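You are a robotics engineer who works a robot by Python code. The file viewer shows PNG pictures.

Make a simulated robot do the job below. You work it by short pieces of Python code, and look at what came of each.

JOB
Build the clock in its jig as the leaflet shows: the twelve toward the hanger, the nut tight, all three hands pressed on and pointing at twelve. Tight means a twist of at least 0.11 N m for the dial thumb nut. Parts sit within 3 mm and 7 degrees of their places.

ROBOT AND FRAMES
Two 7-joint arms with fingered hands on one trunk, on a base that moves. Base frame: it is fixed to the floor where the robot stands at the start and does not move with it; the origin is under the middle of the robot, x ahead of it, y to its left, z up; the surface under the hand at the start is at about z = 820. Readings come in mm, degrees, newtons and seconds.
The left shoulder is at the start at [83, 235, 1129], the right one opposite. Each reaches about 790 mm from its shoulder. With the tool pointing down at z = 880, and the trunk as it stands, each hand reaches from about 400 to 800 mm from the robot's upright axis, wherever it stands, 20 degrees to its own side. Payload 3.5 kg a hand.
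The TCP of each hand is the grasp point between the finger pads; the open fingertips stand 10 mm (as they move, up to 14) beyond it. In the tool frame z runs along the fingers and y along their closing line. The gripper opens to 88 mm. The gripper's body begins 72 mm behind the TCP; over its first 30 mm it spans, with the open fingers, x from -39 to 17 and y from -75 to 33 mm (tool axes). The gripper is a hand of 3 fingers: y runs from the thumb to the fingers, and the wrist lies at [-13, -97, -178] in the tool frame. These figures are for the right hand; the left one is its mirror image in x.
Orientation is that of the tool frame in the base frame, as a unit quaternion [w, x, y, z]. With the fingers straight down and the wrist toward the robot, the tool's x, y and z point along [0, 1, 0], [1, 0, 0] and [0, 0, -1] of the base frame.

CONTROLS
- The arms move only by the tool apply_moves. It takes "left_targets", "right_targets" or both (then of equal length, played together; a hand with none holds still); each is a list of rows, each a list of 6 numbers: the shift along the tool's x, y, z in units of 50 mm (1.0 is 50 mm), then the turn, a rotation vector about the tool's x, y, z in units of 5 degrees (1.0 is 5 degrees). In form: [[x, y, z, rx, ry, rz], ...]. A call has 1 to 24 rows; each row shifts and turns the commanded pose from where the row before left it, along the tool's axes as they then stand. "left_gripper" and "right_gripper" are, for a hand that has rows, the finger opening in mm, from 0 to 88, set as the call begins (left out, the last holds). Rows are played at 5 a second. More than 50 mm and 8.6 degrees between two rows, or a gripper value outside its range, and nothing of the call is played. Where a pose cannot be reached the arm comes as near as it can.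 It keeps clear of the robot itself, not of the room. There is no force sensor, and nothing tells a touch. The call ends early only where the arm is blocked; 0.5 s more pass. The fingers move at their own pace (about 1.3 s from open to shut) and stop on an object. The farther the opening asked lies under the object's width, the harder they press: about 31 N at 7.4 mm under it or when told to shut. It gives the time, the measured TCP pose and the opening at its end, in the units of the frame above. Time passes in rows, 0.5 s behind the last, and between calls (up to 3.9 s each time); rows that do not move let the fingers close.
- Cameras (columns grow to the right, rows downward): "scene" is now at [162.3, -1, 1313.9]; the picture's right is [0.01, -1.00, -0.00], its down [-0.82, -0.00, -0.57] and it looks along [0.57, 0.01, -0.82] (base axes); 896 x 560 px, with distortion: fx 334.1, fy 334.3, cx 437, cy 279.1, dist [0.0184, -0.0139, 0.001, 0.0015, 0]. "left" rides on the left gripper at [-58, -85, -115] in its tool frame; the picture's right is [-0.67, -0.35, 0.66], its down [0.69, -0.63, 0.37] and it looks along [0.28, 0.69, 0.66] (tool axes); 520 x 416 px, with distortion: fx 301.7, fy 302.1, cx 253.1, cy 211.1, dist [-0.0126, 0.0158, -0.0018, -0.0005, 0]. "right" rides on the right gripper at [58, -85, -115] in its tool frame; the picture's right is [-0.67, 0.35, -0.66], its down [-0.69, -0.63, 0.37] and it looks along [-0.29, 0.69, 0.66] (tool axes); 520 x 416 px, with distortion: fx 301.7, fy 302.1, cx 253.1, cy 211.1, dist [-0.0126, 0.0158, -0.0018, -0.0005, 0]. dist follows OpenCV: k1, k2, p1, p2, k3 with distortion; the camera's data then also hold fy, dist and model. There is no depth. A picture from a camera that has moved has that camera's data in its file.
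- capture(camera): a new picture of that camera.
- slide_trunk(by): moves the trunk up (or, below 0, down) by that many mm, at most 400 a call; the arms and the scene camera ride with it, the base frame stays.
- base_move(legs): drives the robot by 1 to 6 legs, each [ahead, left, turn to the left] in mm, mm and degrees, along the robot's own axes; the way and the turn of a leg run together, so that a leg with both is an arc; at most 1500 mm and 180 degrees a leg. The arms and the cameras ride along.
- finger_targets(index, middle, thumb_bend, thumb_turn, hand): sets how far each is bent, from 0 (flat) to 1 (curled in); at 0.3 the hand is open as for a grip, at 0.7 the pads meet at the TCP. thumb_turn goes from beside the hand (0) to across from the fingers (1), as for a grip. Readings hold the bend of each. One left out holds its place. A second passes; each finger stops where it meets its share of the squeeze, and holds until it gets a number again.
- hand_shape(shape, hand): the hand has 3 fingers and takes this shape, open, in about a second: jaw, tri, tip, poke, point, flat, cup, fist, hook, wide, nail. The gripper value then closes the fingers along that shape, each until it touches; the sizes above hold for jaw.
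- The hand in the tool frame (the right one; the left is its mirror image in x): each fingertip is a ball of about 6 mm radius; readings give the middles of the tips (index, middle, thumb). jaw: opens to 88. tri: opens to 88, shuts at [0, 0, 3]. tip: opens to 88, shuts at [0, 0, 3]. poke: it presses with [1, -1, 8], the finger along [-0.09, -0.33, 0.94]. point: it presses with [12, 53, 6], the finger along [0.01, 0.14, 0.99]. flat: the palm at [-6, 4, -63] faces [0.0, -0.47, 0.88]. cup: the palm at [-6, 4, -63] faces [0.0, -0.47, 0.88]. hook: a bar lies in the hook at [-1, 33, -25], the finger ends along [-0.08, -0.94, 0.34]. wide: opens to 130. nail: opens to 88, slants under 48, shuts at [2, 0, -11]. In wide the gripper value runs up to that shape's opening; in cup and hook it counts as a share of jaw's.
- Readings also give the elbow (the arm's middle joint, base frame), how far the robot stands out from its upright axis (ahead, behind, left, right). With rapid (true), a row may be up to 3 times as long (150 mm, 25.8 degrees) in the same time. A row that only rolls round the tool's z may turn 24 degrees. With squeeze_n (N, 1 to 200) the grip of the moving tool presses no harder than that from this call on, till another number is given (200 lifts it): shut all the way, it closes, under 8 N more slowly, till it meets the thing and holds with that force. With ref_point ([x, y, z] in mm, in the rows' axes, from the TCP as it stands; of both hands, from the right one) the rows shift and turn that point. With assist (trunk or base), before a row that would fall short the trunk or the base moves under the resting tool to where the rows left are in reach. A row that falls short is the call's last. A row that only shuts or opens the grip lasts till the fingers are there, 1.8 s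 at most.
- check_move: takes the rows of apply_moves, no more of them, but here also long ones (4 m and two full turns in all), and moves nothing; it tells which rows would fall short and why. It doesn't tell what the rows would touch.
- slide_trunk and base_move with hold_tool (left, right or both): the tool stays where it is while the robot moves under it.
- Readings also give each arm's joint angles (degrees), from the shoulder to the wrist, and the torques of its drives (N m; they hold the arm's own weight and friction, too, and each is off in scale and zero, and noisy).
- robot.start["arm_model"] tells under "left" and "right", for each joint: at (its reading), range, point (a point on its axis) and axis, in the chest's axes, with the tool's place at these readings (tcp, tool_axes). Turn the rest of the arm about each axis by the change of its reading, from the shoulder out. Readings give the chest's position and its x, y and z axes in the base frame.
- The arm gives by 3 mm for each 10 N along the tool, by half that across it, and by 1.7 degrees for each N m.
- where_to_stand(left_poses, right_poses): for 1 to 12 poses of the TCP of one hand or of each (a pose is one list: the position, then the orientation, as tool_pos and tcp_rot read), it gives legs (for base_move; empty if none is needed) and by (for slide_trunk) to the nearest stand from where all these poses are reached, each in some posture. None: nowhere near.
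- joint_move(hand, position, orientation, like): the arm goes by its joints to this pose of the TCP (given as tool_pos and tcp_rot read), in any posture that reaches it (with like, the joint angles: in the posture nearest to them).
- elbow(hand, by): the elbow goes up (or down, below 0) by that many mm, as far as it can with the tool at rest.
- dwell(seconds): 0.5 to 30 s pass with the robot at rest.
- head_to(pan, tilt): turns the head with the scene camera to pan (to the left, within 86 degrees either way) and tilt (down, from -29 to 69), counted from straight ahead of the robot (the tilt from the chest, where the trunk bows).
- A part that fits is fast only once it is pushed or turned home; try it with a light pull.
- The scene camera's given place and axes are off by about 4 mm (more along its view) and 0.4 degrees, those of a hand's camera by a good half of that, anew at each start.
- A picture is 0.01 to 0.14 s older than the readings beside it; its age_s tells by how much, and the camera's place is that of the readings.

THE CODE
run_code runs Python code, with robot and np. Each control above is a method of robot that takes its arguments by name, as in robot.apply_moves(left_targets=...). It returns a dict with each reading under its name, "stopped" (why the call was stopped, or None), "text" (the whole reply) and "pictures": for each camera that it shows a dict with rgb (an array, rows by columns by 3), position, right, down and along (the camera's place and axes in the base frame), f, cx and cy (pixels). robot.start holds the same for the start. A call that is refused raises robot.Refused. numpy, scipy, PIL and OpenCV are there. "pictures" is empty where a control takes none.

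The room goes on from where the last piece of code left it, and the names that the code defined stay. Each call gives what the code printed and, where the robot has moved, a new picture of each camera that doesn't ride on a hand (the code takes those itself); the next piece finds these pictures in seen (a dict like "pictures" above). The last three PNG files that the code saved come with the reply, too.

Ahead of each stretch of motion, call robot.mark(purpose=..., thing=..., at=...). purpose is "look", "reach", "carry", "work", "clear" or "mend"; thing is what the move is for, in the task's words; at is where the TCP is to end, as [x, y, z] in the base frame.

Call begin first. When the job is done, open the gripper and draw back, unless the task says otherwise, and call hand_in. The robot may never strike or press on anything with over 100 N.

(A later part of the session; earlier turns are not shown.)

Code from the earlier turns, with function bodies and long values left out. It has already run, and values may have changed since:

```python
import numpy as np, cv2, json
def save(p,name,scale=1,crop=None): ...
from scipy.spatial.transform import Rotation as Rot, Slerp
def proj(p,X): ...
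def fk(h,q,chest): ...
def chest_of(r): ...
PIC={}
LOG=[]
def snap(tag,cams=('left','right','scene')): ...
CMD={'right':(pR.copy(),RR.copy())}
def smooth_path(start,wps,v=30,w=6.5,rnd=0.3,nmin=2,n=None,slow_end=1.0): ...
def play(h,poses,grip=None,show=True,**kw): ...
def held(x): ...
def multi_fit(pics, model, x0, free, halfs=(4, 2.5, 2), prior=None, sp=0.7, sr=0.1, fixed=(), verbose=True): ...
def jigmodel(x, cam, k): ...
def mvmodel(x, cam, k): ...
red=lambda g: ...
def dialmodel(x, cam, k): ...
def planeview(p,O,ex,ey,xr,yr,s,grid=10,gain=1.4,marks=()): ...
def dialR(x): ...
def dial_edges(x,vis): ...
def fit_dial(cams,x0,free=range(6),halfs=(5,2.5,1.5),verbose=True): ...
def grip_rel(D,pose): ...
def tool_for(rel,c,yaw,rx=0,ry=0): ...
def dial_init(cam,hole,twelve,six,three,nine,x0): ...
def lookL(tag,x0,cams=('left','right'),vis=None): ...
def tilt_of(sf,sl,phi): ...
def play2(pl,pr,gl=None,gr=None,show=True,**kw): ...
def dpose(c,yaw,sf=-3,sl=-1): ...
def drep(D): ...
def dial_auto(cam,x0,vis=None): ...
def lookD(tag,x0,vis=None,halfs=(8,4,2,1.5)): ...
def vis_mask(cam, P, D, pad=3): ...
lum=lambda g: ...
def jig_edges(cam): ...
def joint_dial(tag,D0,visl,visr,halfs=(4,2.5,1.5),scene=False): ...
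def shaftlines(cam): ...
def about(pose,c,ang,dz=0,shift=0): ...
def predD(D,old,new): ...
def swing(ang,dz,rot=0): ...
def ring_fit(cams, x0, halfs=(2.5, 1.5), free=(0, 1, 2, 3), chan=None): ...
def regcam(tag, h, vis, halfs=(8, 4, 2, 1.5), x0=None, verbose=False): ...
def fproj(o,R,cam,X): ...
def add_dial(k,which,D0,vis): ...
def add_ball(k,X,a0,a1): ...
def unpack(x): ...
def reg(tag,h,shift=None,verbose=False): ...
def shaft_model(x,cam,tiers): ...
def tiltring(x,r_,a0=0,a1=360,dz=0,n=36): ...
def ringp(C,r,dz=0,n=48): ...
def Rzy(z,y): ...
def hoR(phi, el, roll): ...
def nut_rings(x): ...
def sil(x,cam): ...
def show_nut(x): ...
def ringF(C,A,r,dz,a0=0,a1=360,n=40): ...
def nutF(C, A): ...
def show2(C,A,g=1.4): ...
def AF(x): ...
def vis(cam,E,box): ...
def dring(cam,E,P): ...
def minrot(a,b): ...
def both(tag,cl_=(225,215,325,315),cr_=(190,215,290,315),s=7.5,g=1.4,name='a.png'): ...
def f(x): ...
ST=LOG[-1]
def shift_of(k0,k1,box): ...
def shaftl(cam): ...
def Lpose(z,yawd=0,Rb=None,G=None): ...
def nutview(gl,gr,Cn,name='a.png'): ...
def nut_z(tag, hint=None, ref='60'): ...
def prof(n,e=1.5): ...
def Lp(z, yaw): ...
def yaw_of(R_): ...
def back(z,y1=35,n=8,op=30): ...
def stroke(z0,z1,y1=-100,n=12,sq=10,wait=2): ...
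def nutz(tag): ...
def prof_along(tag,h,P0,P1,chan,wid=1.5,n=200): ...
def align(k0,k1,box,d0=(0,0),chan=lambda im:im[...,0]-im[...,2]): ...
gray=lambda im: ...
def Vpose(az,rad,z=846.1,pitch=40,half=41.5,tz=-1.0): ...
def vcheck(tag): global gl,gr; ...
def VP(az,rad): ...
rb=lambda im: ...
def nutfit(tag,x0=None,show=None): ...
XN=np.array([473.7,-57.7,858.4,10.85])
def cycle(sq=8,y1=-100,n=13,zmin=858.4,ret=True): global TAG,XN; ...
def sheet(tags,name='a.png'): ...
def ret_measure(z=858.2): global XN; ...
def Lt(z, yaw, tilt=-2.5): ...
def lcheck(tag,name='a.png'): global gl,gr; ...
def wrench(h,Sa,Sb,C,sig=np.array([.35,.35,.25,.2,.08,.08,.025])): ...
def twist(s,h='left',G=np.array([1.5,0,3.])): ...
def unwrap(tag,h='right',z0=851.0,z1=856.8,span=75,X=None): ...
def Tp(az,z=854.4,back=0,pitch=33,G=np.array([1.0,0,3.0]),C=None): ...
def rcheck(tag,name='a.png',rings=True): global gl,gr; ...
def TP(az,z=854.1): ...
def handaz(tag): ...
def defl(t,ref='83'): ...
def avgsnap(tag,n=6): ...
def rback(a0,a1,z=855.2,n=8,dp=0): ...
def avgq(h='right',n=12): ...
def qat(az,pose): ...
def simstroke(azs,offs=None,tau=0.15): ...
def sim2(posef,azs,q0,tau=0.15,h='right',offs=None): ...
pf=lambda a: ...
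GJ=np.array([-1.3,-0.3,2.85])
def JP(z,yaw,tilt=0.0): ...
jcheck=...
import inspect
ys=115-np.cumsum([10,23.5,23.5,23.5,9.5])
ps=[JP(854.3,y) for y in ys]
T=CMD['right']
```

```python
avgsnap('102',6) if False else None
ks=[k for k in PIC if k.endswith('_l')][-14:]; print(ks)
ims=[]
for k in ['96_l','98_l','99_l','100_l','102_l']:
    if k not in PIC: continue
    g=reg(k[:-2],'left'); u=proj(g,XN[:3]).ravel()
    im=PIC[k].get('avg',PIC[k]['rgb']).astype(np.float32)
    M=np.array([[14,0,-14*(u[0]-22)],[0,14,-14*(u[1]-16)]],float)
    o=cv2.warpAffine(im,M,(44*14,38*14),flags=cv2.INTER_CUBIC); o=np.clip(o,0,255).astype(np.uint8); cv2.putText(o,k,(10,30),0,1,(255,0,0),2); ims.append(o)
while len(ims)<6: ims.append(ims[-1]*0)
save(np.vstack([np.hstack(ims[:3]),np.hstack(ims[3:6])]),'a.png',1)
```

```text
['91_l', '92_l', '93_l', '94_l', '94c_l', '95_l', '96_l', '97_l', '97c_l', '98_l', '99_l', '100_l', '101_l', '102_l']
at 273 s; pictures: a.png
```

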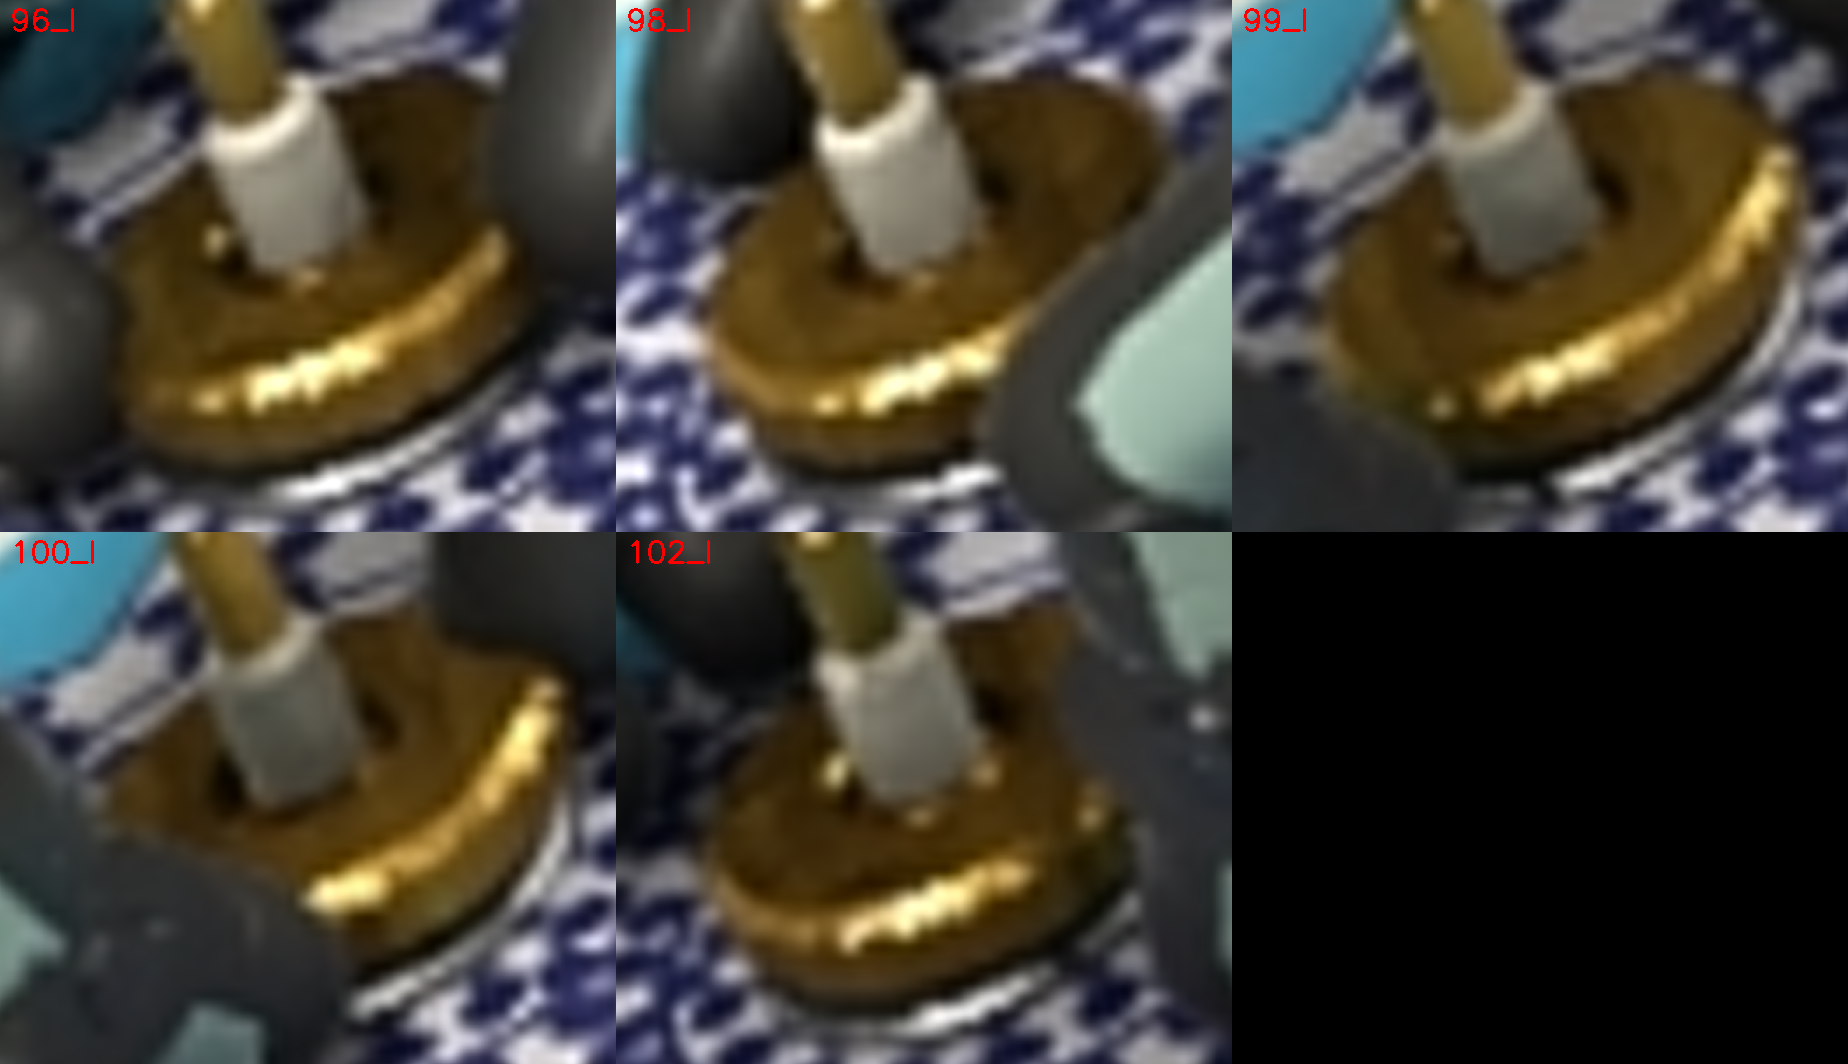

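```python
avgsnap('102a',16)
print([(k,'avg' in PIC[k]) for k in PIC if k.endswith('_l')][-22:])
for s in LOG[-32:]:
    p=np.array(s['right_tool_pos']); R_=Rot.from_quat(np.roll(s['right_tcp_rot'],-1)).as_matrix()
    print(s['t'],p,round(yaw_of(R_),1),round(np.degrees(np.arccos(-R_[2,2])),1),s['right_gripper_width'],s['right_fingertips'],round(twist(s,'right',GJ)[0],2))
```

```text
[('85b_l', True), ('86_l', True), ('87_l', True), ('88_l', False), ('89_l', True), ('90_l', True), ('90c_l', False), ('91_l', True), ('92_l', True), ('93_l', True), ('94_l', True), ('94c_l', False), ('95_l', True), ('96_l', False), ('97_l', True), ('97c_l', False), ('98_l', True), ('99_l', False), ('100_l', False), ('101_l', False), ('102_l', False), ('102a_l', True)]
240.2 [473.2 -59.1 856.8] 23.9 56.9 17.2 [[0.5, 13.2, 3.0], [-7.3, -1.7, -49.0], [0.8, -12.0, 2.0]] 0.23
241.0 [472.7 -58.7 856.8] 21.0 56.9 16.7 [[0.6, 12.5, 3.2], [-7.3, -1.7, -49.0], [0.8, -12.0, 2.0]] -0.01
242.4 [472.8 -59.2 856.5] 18.0 57.2 17.1 [[0.8, 13.0, 2.9], [-7.3, -1.7, -49.0], [0.8, -12.0, 2.0]] 0.08
242.9 [471.9 -59.7 855.4] 18.0 57.3 15.9 [[-0.4, 13.0, 2.9], [-7.3, -1.7, -49.0], [1.3, -10.7, 1.4]] 0.03
243.4 [472.  -59.6 855.4] 18.0 57.3 15.1 [[-0.4, 13.0, 2.9], [-7.3, -1.7, -49.0], [0.8, -11.8, 2.9]] -0.07
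243.9 [472.  -59.5 855.4] 18.2 57.1 15.1 [[-0.4, 13.0, 2.9], [-7.3, -1.7, -49.0], [1.1, -10.5, 2.5]] 0.08
244.4 [472.  -59.5 855.4] 18.2 57.1 15.1 [[-0.4, 13.0, 2.9], [-7.3, -1.7, -49.0], [1.1, -10.5, 2.5]] -0.0
245.0 [472.  -59.5 855.4] 18.2 57.1 15.1 [[-0.4, 13.0, 2.9], [-7.3, -1.7, -49.0], [1.1, -10.5, 2.5]] 0.02
245.5 [472.  -59.6 855.4] 18.2 57.1 15.1 [[-0.4, 13.0, 2.9], [-7.3, -1.7, -49.0], [1.1, -10.5, 2.5]] 0.02
246.0 [472.  -59.6 855.4] 18.2 57.1 15.1 [[-0.4, 13.0, 2.9], [-7.3, -1.7, -49.0], [1.1, -10.5, 2.5]] -0.03
246.5 [472.  -59.6 855.4] 18.2 57.1 15.1 [[-0.4, 13.0, 2.9], [-7.3, -1.7, -49.0], [1.1, -10.5, 2.5]] -0.14
247.0 [472.  -59.6 855.3] 18.2 57.1 15.1 [[-0.4, 13.0, 2.9], [-7.3, -1.7, -49.0], [1.1, -10.5, 2.5]] -0.0
247.5 [472.  -59.6 855.3] 18.2 57.1 15.1 [[-0.4, 13.0, 2.9], [-7.3, -1.7, -49.0], [1.1, -10.5, 2.5]] 0.02
249.4 [473.4 -59.2 857.1] 18.0 57.2 27.9 [[0.3, 19.0, 2.6], [-8.1, -4.3, -40.7], [0.3, -18.9, 2.3]] 0.06
249.9 [473.4 -59.1 857.2] 17.9 57.3 30.7 [[0.1, 21.0, 3.2], [-6.7, -3.0, -39.8], [0.2, -23.4, 2.2]] 0.24
250.4 [473.4 -59.1 857.2] 17.9 57.3 29.2 [[0.1, 21.0, 3.2], [-6.7, -3.0, -39.8], [0.3, -20.8, 3.5]] 0.18
250.9 [473.4 -59.1 857.2] 17.9 57.3 29.2 [[0.1, 21.0, 3.2], [-6.7, -3.0, -39.8], [0.3, -20.8, 3.5]] 0.08
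251.4 [473.4 -59.1 857.2] 17.9 57.3 29.2 [[0.1, 21.0, 3.2], [-6.7, -3.0, -39.8], [0.3, -20.8, 3.5]] 0.17
252.0 [473.4 -59.1 857.2] 17.9 57.3 29.2 [[0.1, 21.0, 3.2], [-6.7, -3.0, -39.8], [0.3, -20.8, 3.5]] 0.08
252.5 [473.4 -59.1 857.2] 17.9 57.3 29.2 [[0.1, 21.0, 3.2], [-6.7, -3.0, -39.8], [0.3, -20.8, 3.5]] 0.15
253.0 [473.4 -59.1 857.2] 17.9 57.3 29.2 [[0.1, 21.0, 3.2], [-6.7, -3.0, -39.8], [0.3, -20.8, 3.5]] 0.16
253.5 [473.4 -59.1 857.2] 17.9 57.3 28.9 [[0.1, 21.0, 3.2], [-6.7, -3.0, -39.8], [0.3, -20.8, 3.5]] 0.15
255.5 [475.  -58.2 856.9] 70.0 56.9 31.3 [[0.1, 21.0, 3.2], [-6.7, -3.0, -39.8], [1.3, -22.0, 2.4]] 0.02
257.3 [473.9 -57.6 856.7] 70.1 56.9 15.8 [[0.4, 14.7, 3.2], [-7.2, -2.8, -46.9], [0.0, -14.4, 2.4]] -0.03
259.1 [471.5 -57.3 859.5] 7.3 57.2 12.5 [[1.3, 9.3, 2.9], [-7.4, -1.3, -50.4], [4.4, -7.8, 0.9]] 0.08
261.0 [471.3 -58.4 859. ] 7.0 56.9 30.5 [[0.1, 21.5, 3.9], [-7.8, -4.0, -40.6], [-0.3, -24.0, 2.9]] 0.24
264.9 [471.7 -56.9 894.9] 114.8 0.3 32.1 [[0.0, 22.4, 3.7], [-7.8, -4.0, -40.6], [0.2, -22.4, 2.8]] 0.0
265.8 [471.7 -56.9 895.1] 114.7 0.4 78.3 [[5.2, 46.4, 3.0], [-8.8, 42.9, 4.0], [0.5, -48.3, 1.0]] 0.0
268.1 [471.7 -57.3 860.7] 114.7 0.4 31.2 [[5.4, 20.4, 2.9], [-8.8, 20.1, 3.5], [0.0, -21.3, 2.5]] -0.05
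269.6 [472.3 -57.4 857.6] 114.7 0.4 17.1 [[4.7, 12.6, 2.7], [-8.8, 12.8, 2.5], [1.5, -14.1, 1.9]] -0.01
271.1 [473.1 -50.2 859.9] 25.1 0.3 10.6 [[5.1, 4.3, 1.3], [-8.9, 11.5, 1.9], [7.9, 1.0, -2.7]] -0.03
272.5 [473.8 -56.2 857.5] 25.2 0.1 34.2 [[5.1, 22.7, 4.3], [-9.7, 22.5, 3.5], [-0.2, -23.8, 2.9]] 0.03
at 273 s; pictures: none, as the robot has not moved
```

```python
def unwrap(tag,h,rs=np.linspace(4.5,11.5,36),side=np.linspace(0,-5.5,24),az=np.arange(0,360,.5),C=None):
    g=reg(tag,h); k=tag+'_'+h[0]; im=np.asarray(PIC[k].get('avg',PIC[k]['rgb'])).astype(np.float32); C=XN[:3] if C is None else C
    rows=[]
    for r_,dz in [(r_,0) for r_ in rs]+[(11,d) for d in side]:
        X=C+np.c_[r_*np.cos(np.radians(az)),r_*np.sin(np.radians(az)),np.full(len(az),dz)]; u=proj(g,X).astype(np.float32)
        rows.append(cv2.remap(im,u[:,0][None]-.5,u[:,1][None]-.5,cv2.INTER_CUBIC)[0])
    return np.array(rows)
out=[]
for t in ['92','93','94','95','97','98','102a']:
    U=unwrap(t,'left'); G=U[...,0]; H=G-cv2.GaussianBlur(G,(0,0),14,sigmaY=3)
    o=np.clip(128+H*6,0,255).astype(np.uint8); o=np.dstack([o]*3); o=np.hstack([np.clip(U,0,255).astype(np.uint8),o]); o=cv2.resize(o,None,fx=1.25,fy=3); cv2.putText(o,t,(5,20),0,.7,(255,0,0),2); out.append(o)
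save(np.vstack(out),'a.png',1)
```

```text
at 273 s; pictures: a.png
```

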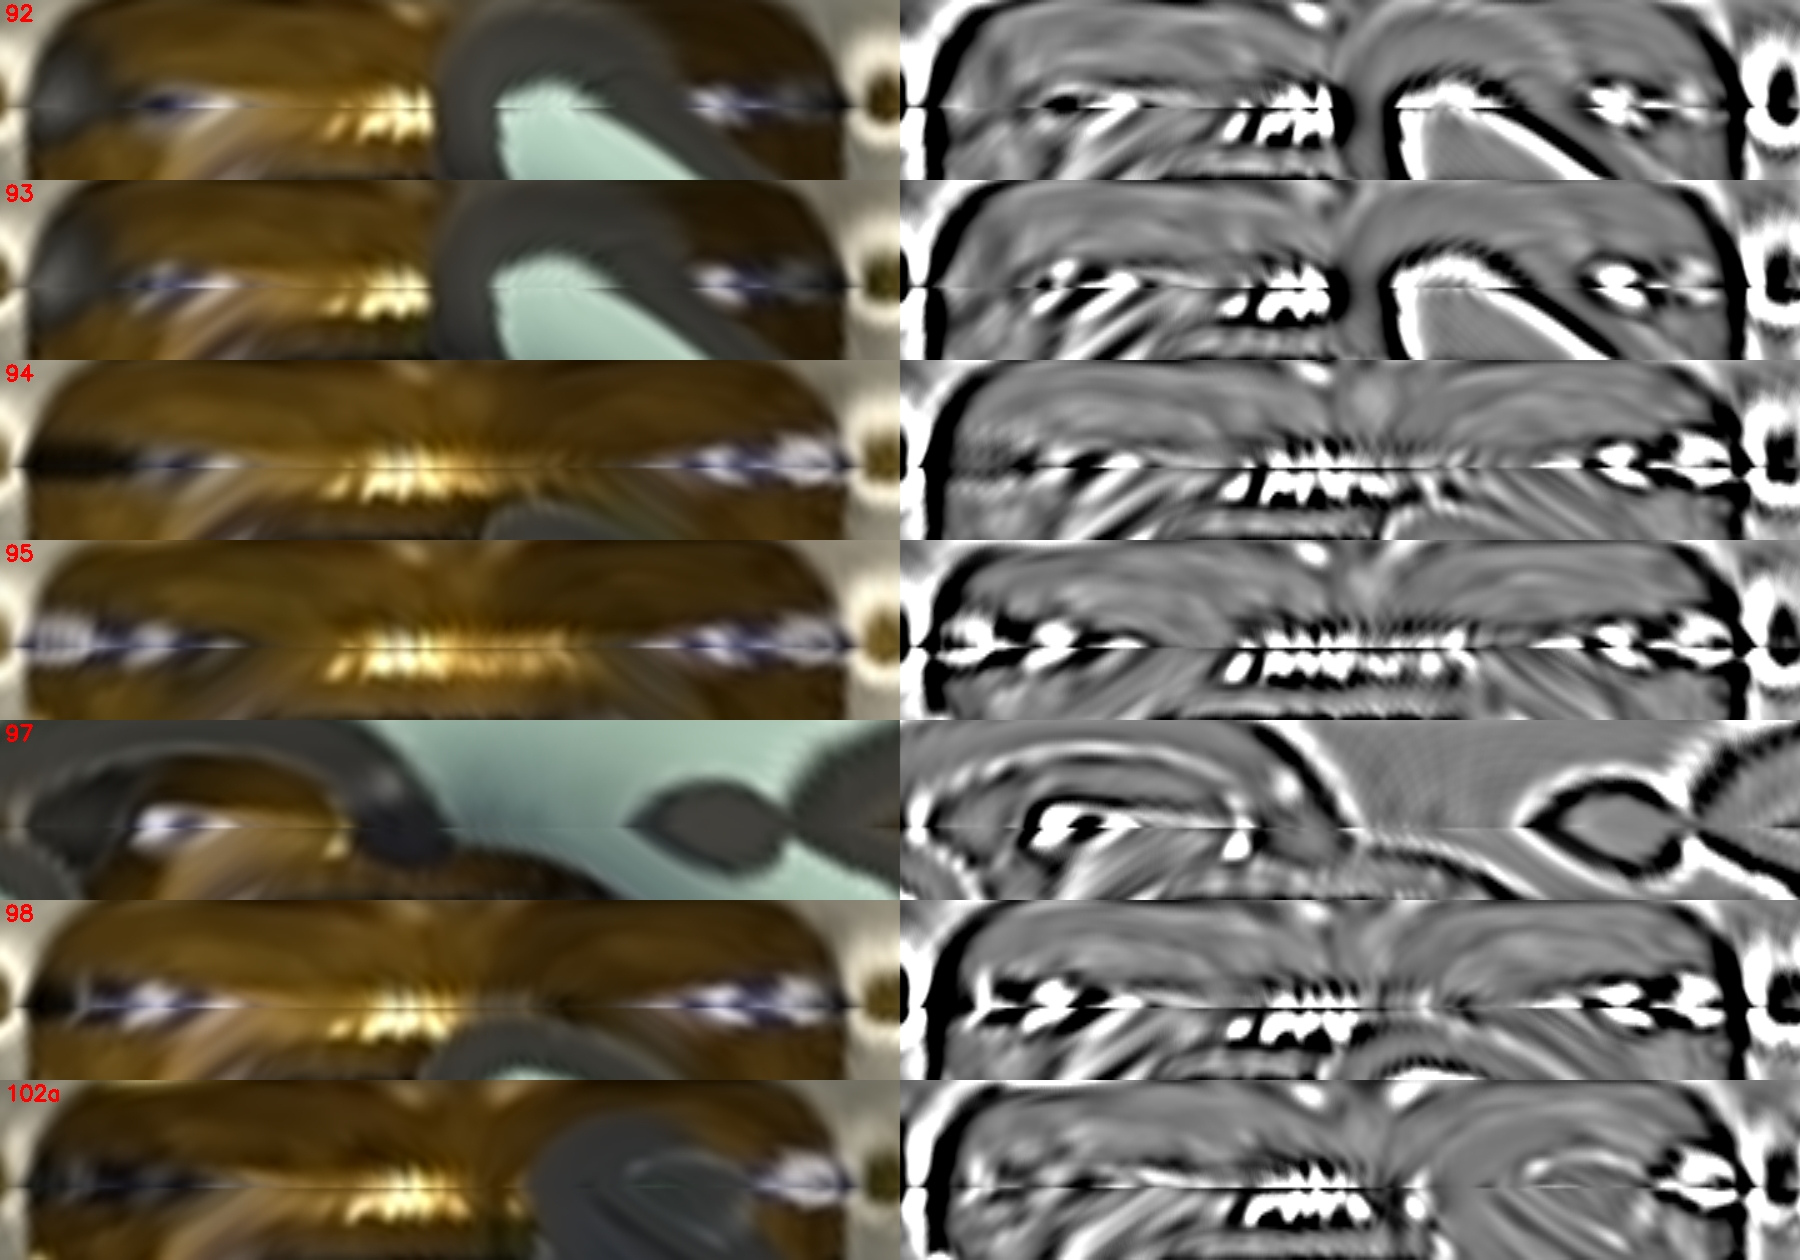

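```python
def topv(tag,h,C=None,half=12,s=14,z=None):
    g=reg(tag,h); k=tag+'_'+h[0]; im=np.asarray(PIC[k].get('avg',PIC[k]['rgb'])).astype(np.float32); C=XN[:3] if C is None else C
    a=np.arange(-half*s,half*s)/s; X=np.stack([C[0]-a[:,None]+0*a[None],C[1]-a[None]+0*a[:,None],np.full((len(a),len(a)),C[2])],-1).reshape(-1,3)
    u=proj(g,X).astype(np.float32).reshape(len(a),len(a),2)
    return cv2.remap(im,u[...,0]-.5,u[...,1]-.5,cv2.INTER_CUBIC)
rows=[]
for h in('left','right'):
    r1=[];r2=[]
    for t in ['94','95','98','99','102a']:
        try: U=topv(t,h)
        except Exception as e: print(t,h,e); U=np.zeros((336,336,3),np.float32)+1
        G=np.log(U[...,0].clip(5)); m=((U[...,0]>1.9*U[...,2])&(U[...,0]<150)&(U[...,0]>40)).astype(np.float32); m=cv2.erode(m,np.ones((9,9)))
        B=cv2.GaussianBlur(G*m,(0,0),16)/cv2.GaussianBlur(m,(0,0),16).clip(1e-3); H=(G-B)*m
        o=np.clip(128+H*1100,0,255).astype(np.uint8); r2.append(np.dstack([o]*3)); o=np.clip(U*1.5,0,255).astype(np.uint8); cv2.putText(o,t+h[0],(5,20),0,.7,(255,0,0),2); r1.append(o)
    rows+= [np.hstack(r1),np.hstack(r2)]
save(np.vstack(rows),'a.png',1)
```

```text
at 273 s; pictures: a.png
```

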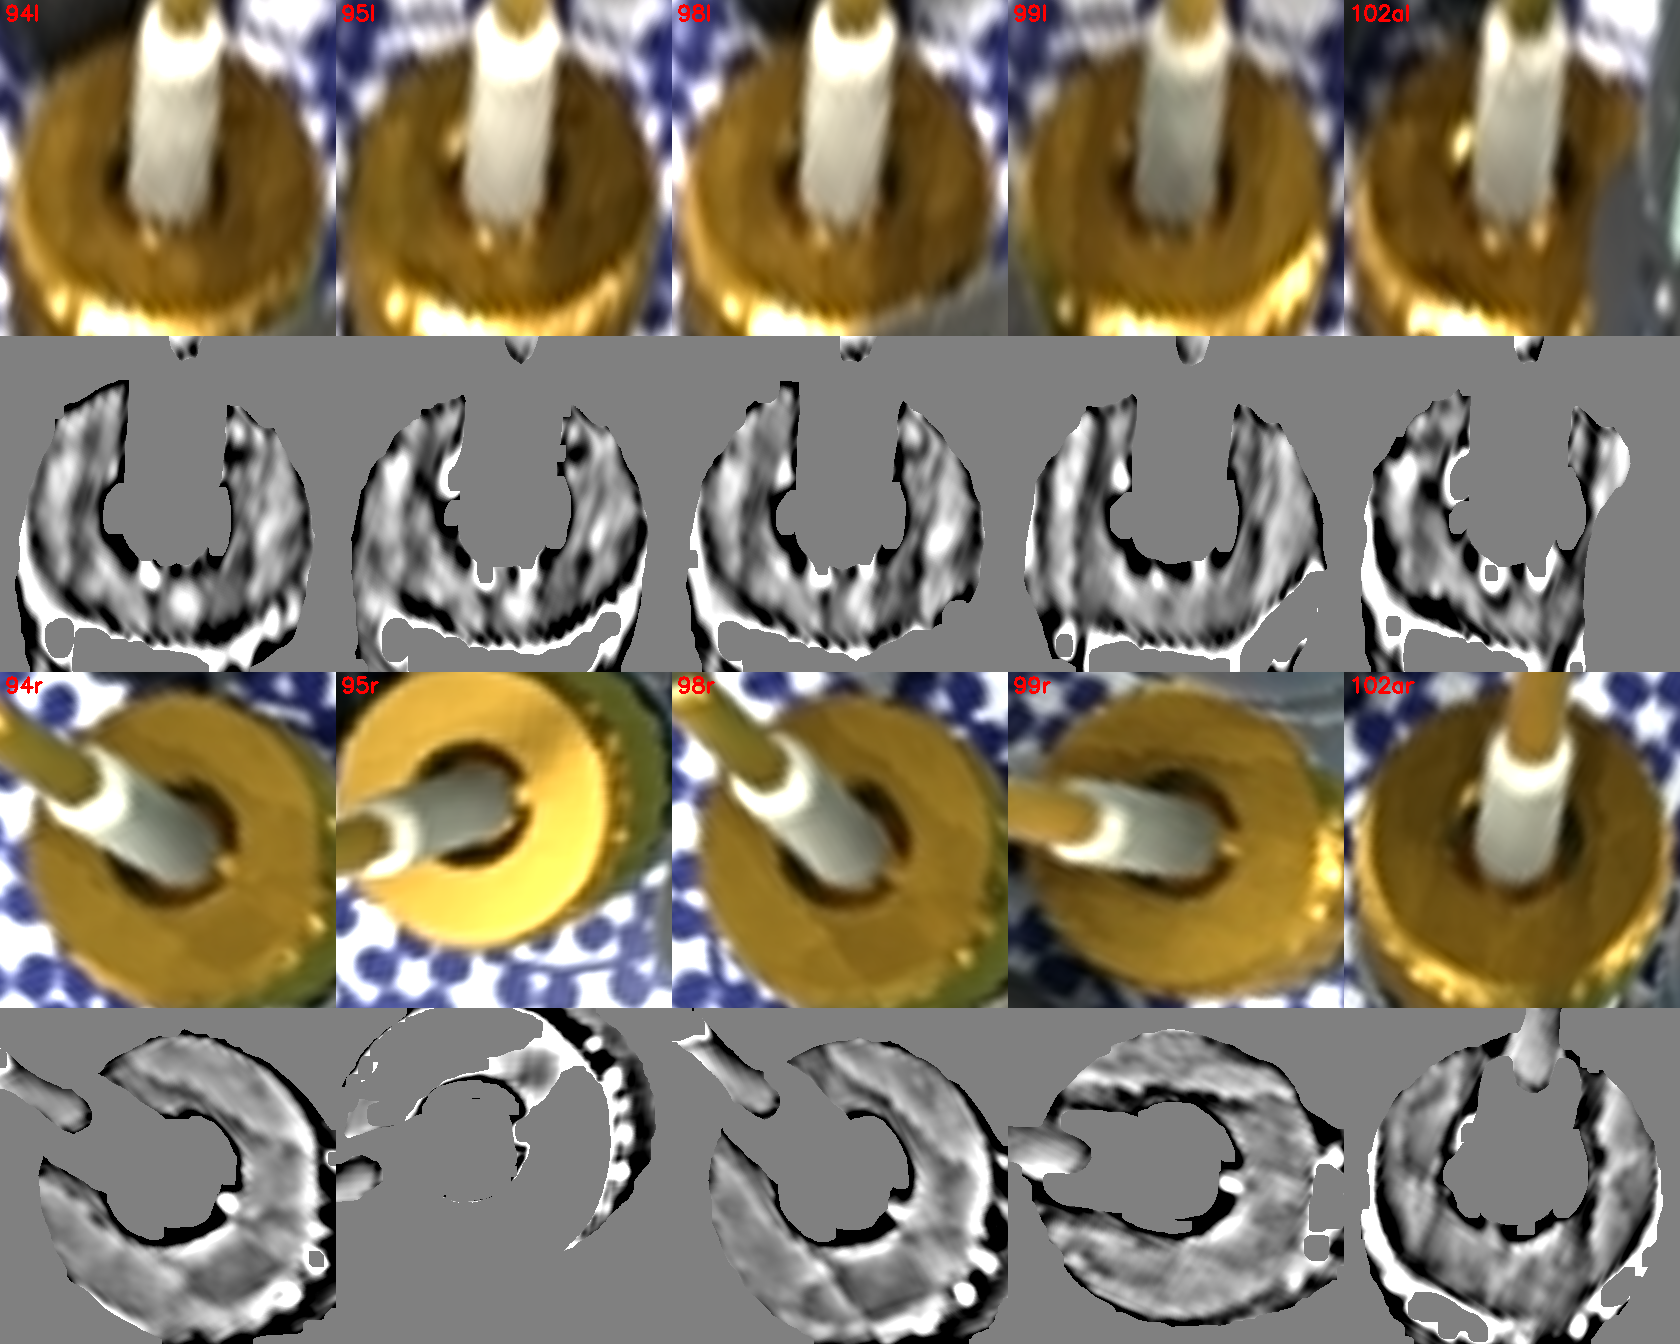

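```python
ORV=np.array([-0.45,-2.0,-2.3]); GJ=np.array([-1.5,-0.3,2.85])
robot.mark(purpose='work',thing='dial thumb nut',at=[float(a) for a in JP(854.3,28)[0]])
ys=np.linspace(25,60,7)[1:]; zs=[856.3,856.8,856.8,856.6,856.2,855.8]
play('right',[JP(z,y) for z,y in zip(zs,ys)],grip=29)
avgsnap('103',6)
gl=reg('103','left'); gr=reg('103','right'); pt,Rt=gr['tool']; tl=[pt+Rt@np.array(t) for t in ST['right_fingertips']]
print('off',pt-CMD['right'][0],gl['D'],gr['D'],[(float(t[2].round(1)),float(np.linalg.norm(t[:2]-XN[:2]).round(1))) for t in tl],'nut in tool',Rt.T@(XN[:3]-[0,0,2]-pt))
jcheck('103b')
```

```text
t 274.1 right tcp [472.2 -57.1 858.7] err [-0.76 -2.62 -2.25] rot err [-0.11  0.03 -0.02] w 27.0 
   tips [[5.6, 20.9, 4.7], [-9.1, 19.9, 2.9], [0.0, -21.8, 3.3]] bend [0.56, 0.57, 0.58, 1.0] 
   q [38.1, 45.1, -21.3, 113.0, 83.8, -91.7, 28.3] tq [10.77, 6.07, 4.9, 2.72, 0.1, 0.31, 0.04] elbow [277.3, -367.3, 936.6]
off [-1.59 -2.4  -2.54] [473.42 -56.23 848.02  -0.06   0.02  23.77] [474.11 -56.22 847.66   0.05   0.02  22.31] [(853.7, 21.8), (855.5, 20.5), (855.2, 22.5)] nut in tool [-2.29  0.62  4.04]
off [-1.59 -2.4  -2.54] dial L [473.4  -56.23 848.04  -0.04   0.02  23.8 ] R [474.11 -56.24 847.67   0.05   0.04  22.32] [(853.7, 21.8), (855.5, 20.5), (855.2, 22.5)] nut in tool [-2.29  0.62  4.04]
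at 274 s; pictures: scene, a.png
```

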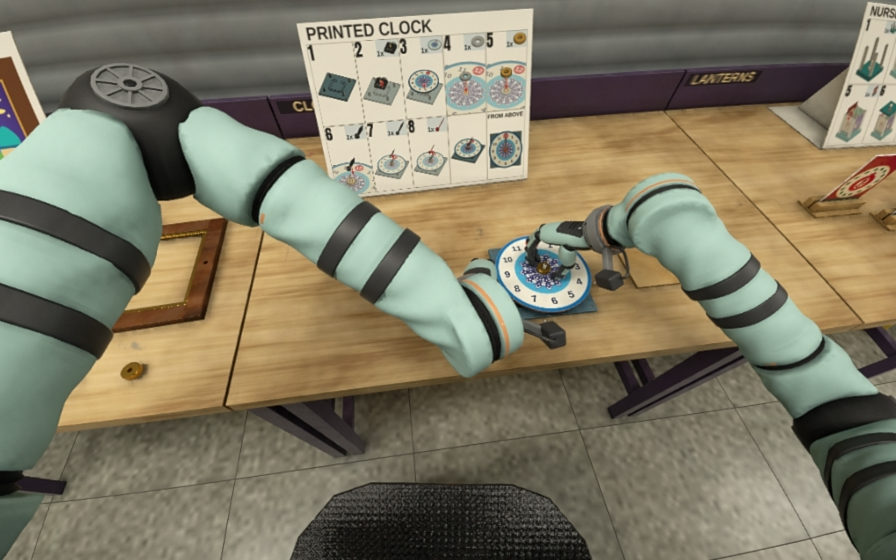

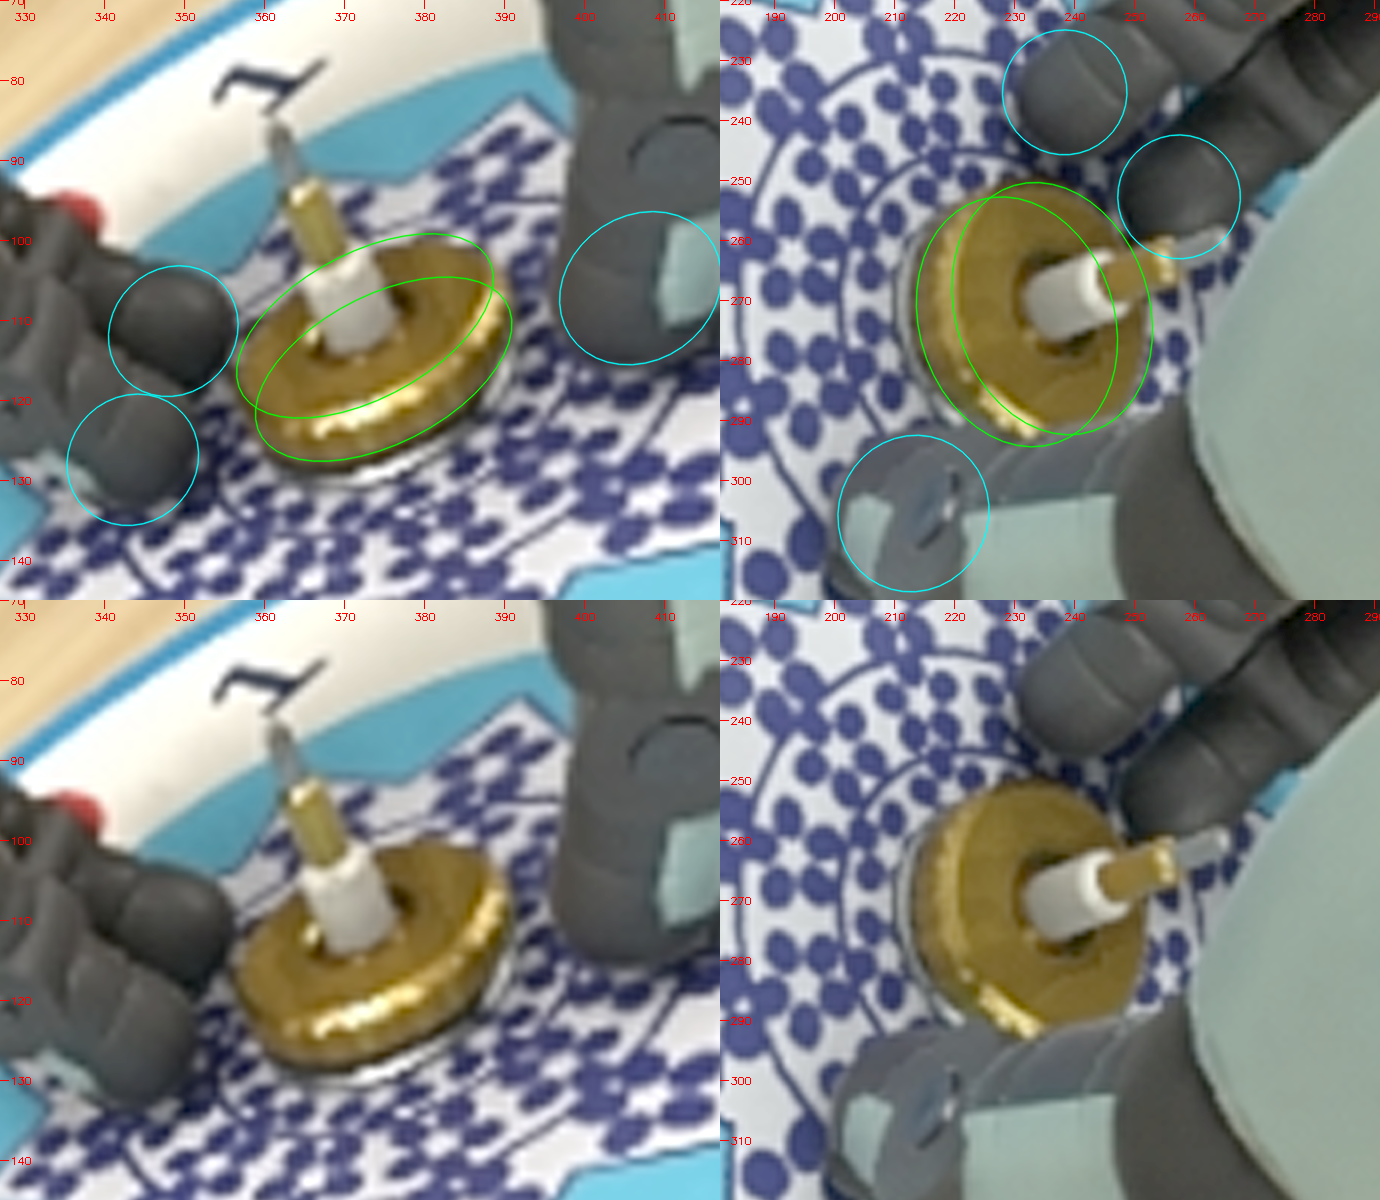

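```python
ORV=np.array([-1.2,-2.25,-2.5]); GJ=np.array([-1.3,-0.3,2.85])
robot.mark(purpose='work',thing='dial thumb nut',at=[float(a) for a in JP(854.2,30)[0]])
ps=[JP(855.2,60),JP(854.7,60),JP(854.4,60),JP(854.2,60),JP(854.2,60),JP(854.2,60),JP(854.2,60),JP(854.1,45),JP(854.1,30)]
r=play('right',ps,grip=0,squeeze_n=20,rapid=True)
S_tw=ST
jcheck('104','b.png')
print('twist',twist(ST,'right',GJ)[0])
robot.mark(purpose='clear',thing='dial thumb nut',at=[float(a) for a in JP(856,30)[0]])
play('right',[JP(854.6,30),JP(855.5,30)],grip=34)
avgsnap('105',8)
jcheck('105b')
```

```text
t 276.3 right tcp [471.8 -50.8 862.5] err [-2.67  3.17  3.05] rot err [ 0.45 -0.13  0.25] w 9.5 
   tips [[3.9, 6.5, 1.5], [-9.5, 11.9, 2.8], [0.3, -9.7, 2.2]] bend [0.71, 0.65, 0.66, 1.0] 
   q [38.3, 41.6, -24.8, 119.5, 67.0, -104.2, 67.7] tq [4.72, 8.48, 2.8, -1.77, -0.89, -1.94, -0.29] elbow [276.3, -353.6, 928.8]
off [-3.15  2.6   2.52] dial L [472.85 -55.93 847.71   0.05  -0.04  23.44] R [473.36 -56.55 848.19  -0.04  -0.08  23.72] [(860.5, 12.8), (859.2, 13.3), (859.7, 11.0)] nut in tool [-6.53 -1.09  7.54]
twist -0.05861063518155407
t 277.8 right tcp [471.8 -56.8 858.4] err [-2.67 -2.83 -2.45] rot err [0.31 0.08 0.16] w 30.0 
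   tips [[4.4, 19.1, 1.7], [-9.5, 20.2, 2.3], [1.7, -15.4, 1.4]] bend [0.59, 0.58, 0.59, 1.0] 
   q [37.9, 41.7, -24.9, 119.6, 66.6, -104.3, 67.6] tq [10.52, 5.51, 4.96, 2.74, -0.47, 0.25, 0.12] elbow [278.0, -355.0, 926.7]
off [-1.2  -2.63 -2.83] dial L [471.95 -56.26 847.23  -0.1    0.01  23.59] R [471.71 -56.51 848.37   0.09   0.01  23.81] [(856.3, 19.9), (855.7, 22.0), (856.6, 15.5)] nut in tool [-0.98 -0.11  3.64]
at 278 s; pictures: scene, b.png, a.png
```

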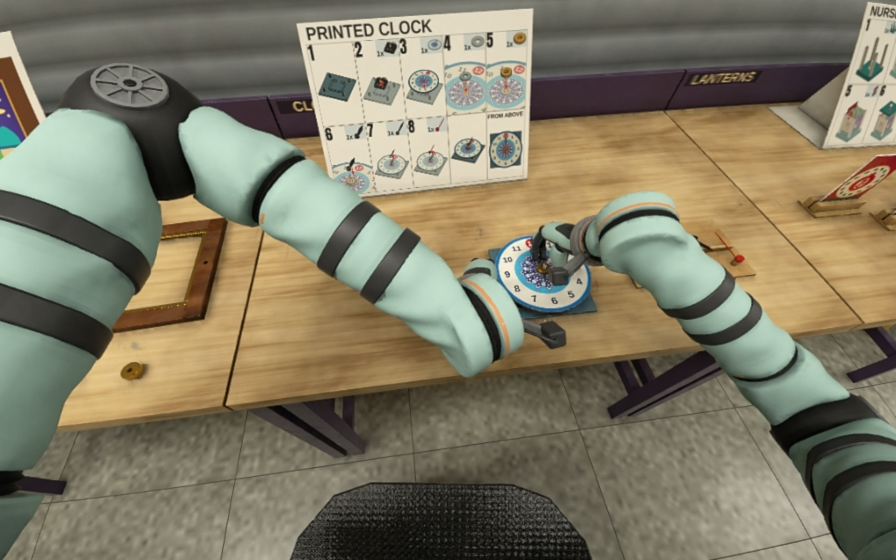

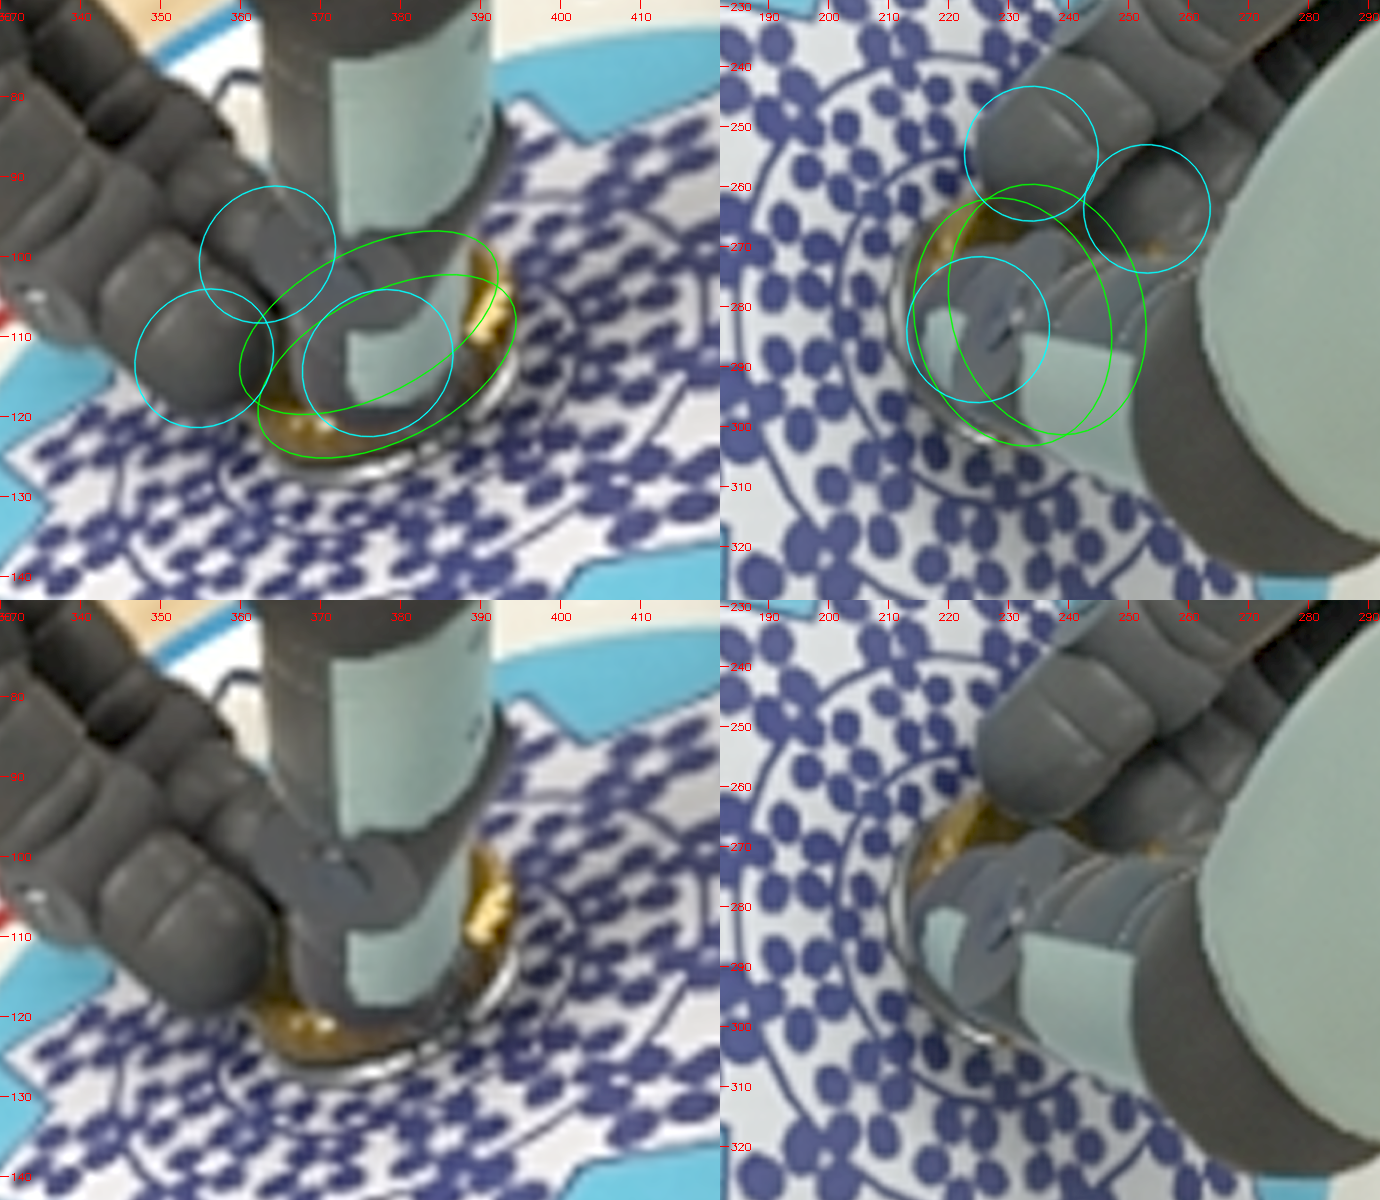

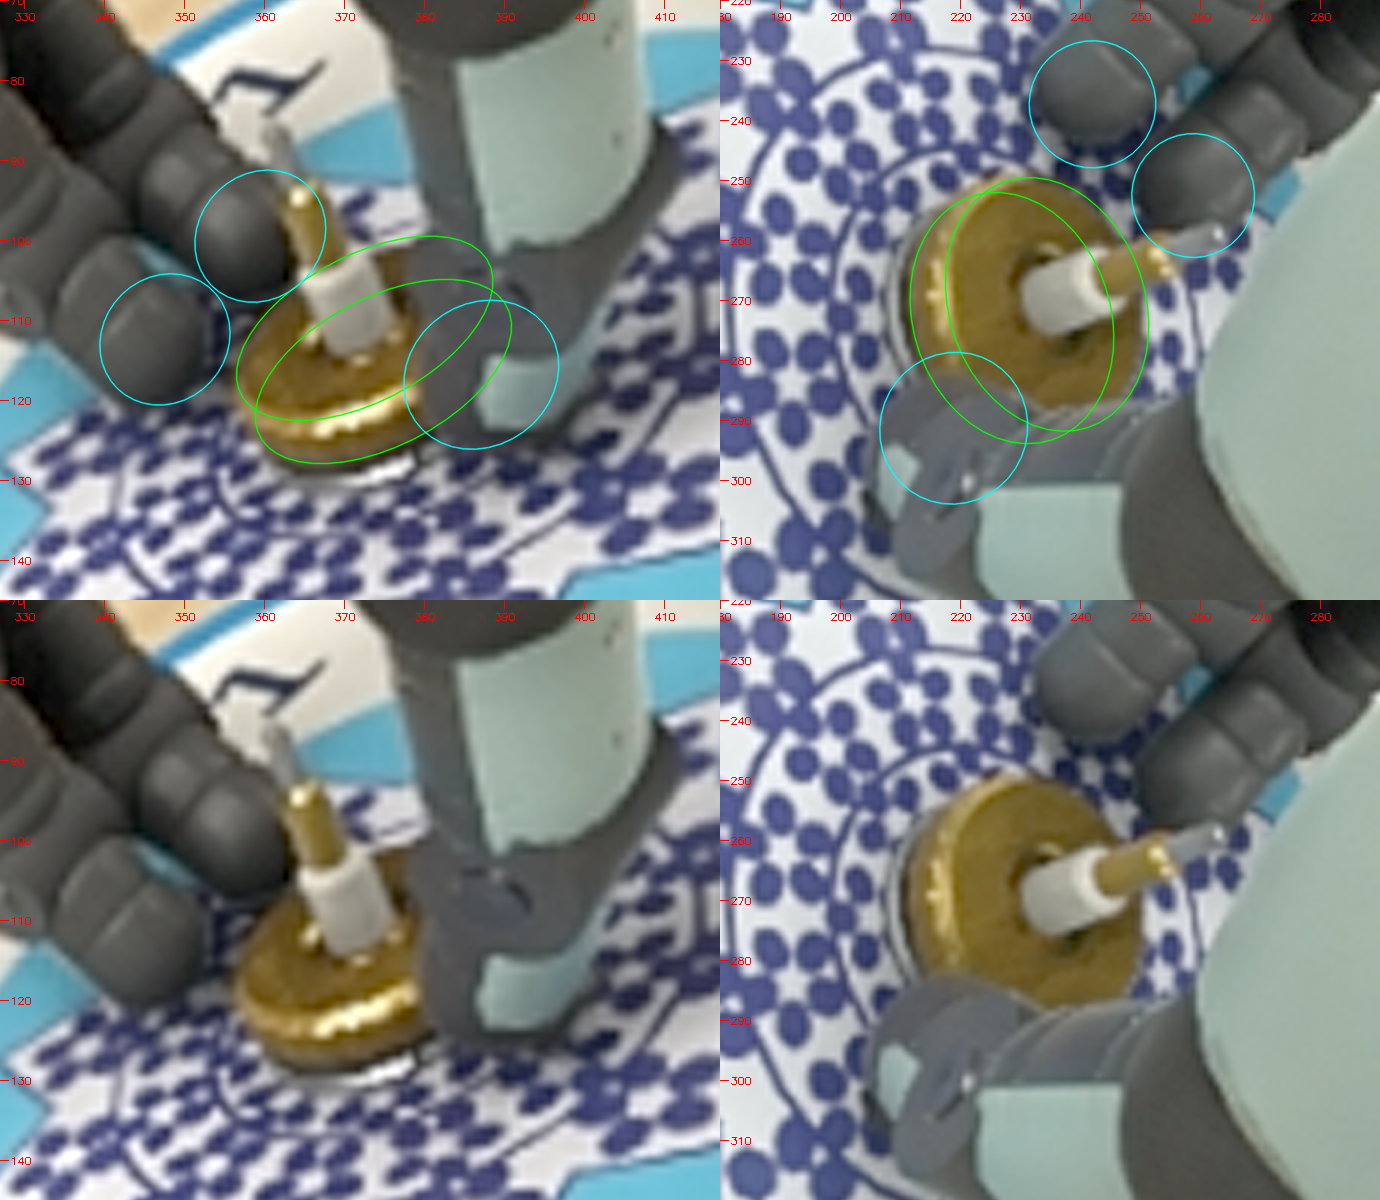

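```python
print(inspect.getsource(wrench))
def jac(s,h,C):
    p_,R_,P_,A_=fk(h,s[h+'_joint angles'],chest_of(s)); C=p_+R_@C
    return np.array([np.r_[np.cross(A_[i],(C-P_[i])/1000),A_[i]] for i in range(7)]),R_
J,R_=jac(S_tw,'right',np.array([-6.5,-1.1,6]))
dt=np.array(S_tw['right_joint torques'])-np.array(ST['right_joint torques'])
Wt=1/np.array([1,1,.6,.6,.2,.2,.1])
w=np.linalg.lstsq(J*Wt[:,None],dt*Wt,rcond=None)[0]; print('wrench by hand, tool axes',R_.T@w[:3],R_.T@w[3:],'res',dt-J@w)
out=[]
for t in ['95','98','102a','103','105']:
    U=unwrap(t,'left',rs=np.linspace(9,11,8),side=np.linspace(0,-4,20),az=np.arange(110,230,.1)); o=cv2.resize(np.clip(U,0,255).astype(np.uint8),None,fx=1.2,fy=7); cv2.putText(o,t,(5,20),0,.7,(255,0,0),2); out.append(o)
save(np.vstack(out),'a.png',1)
```

```text
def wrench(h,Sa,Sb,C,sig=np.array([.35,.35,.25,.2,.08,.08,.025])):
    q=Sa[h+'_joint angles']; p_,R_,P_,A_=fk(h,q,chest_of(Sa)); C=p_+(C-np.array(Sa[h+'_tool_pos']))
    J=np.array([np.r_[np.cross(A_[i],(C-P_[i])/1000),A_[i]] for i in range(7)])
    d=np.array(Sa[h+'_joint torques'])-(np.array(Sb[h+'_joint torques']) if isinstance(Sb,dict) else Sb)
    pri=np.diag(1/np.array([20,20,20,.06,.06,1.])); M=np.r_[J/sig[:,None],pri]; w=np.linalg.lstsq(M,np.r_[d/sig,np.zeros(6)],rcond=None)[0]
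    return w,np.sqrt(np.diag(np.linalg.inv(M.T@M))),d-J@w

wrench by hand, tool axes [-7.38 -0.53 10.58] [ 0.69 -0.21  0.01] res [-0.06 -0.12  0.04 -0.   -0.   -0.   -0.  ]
at 278 s; pictures: a.png
```

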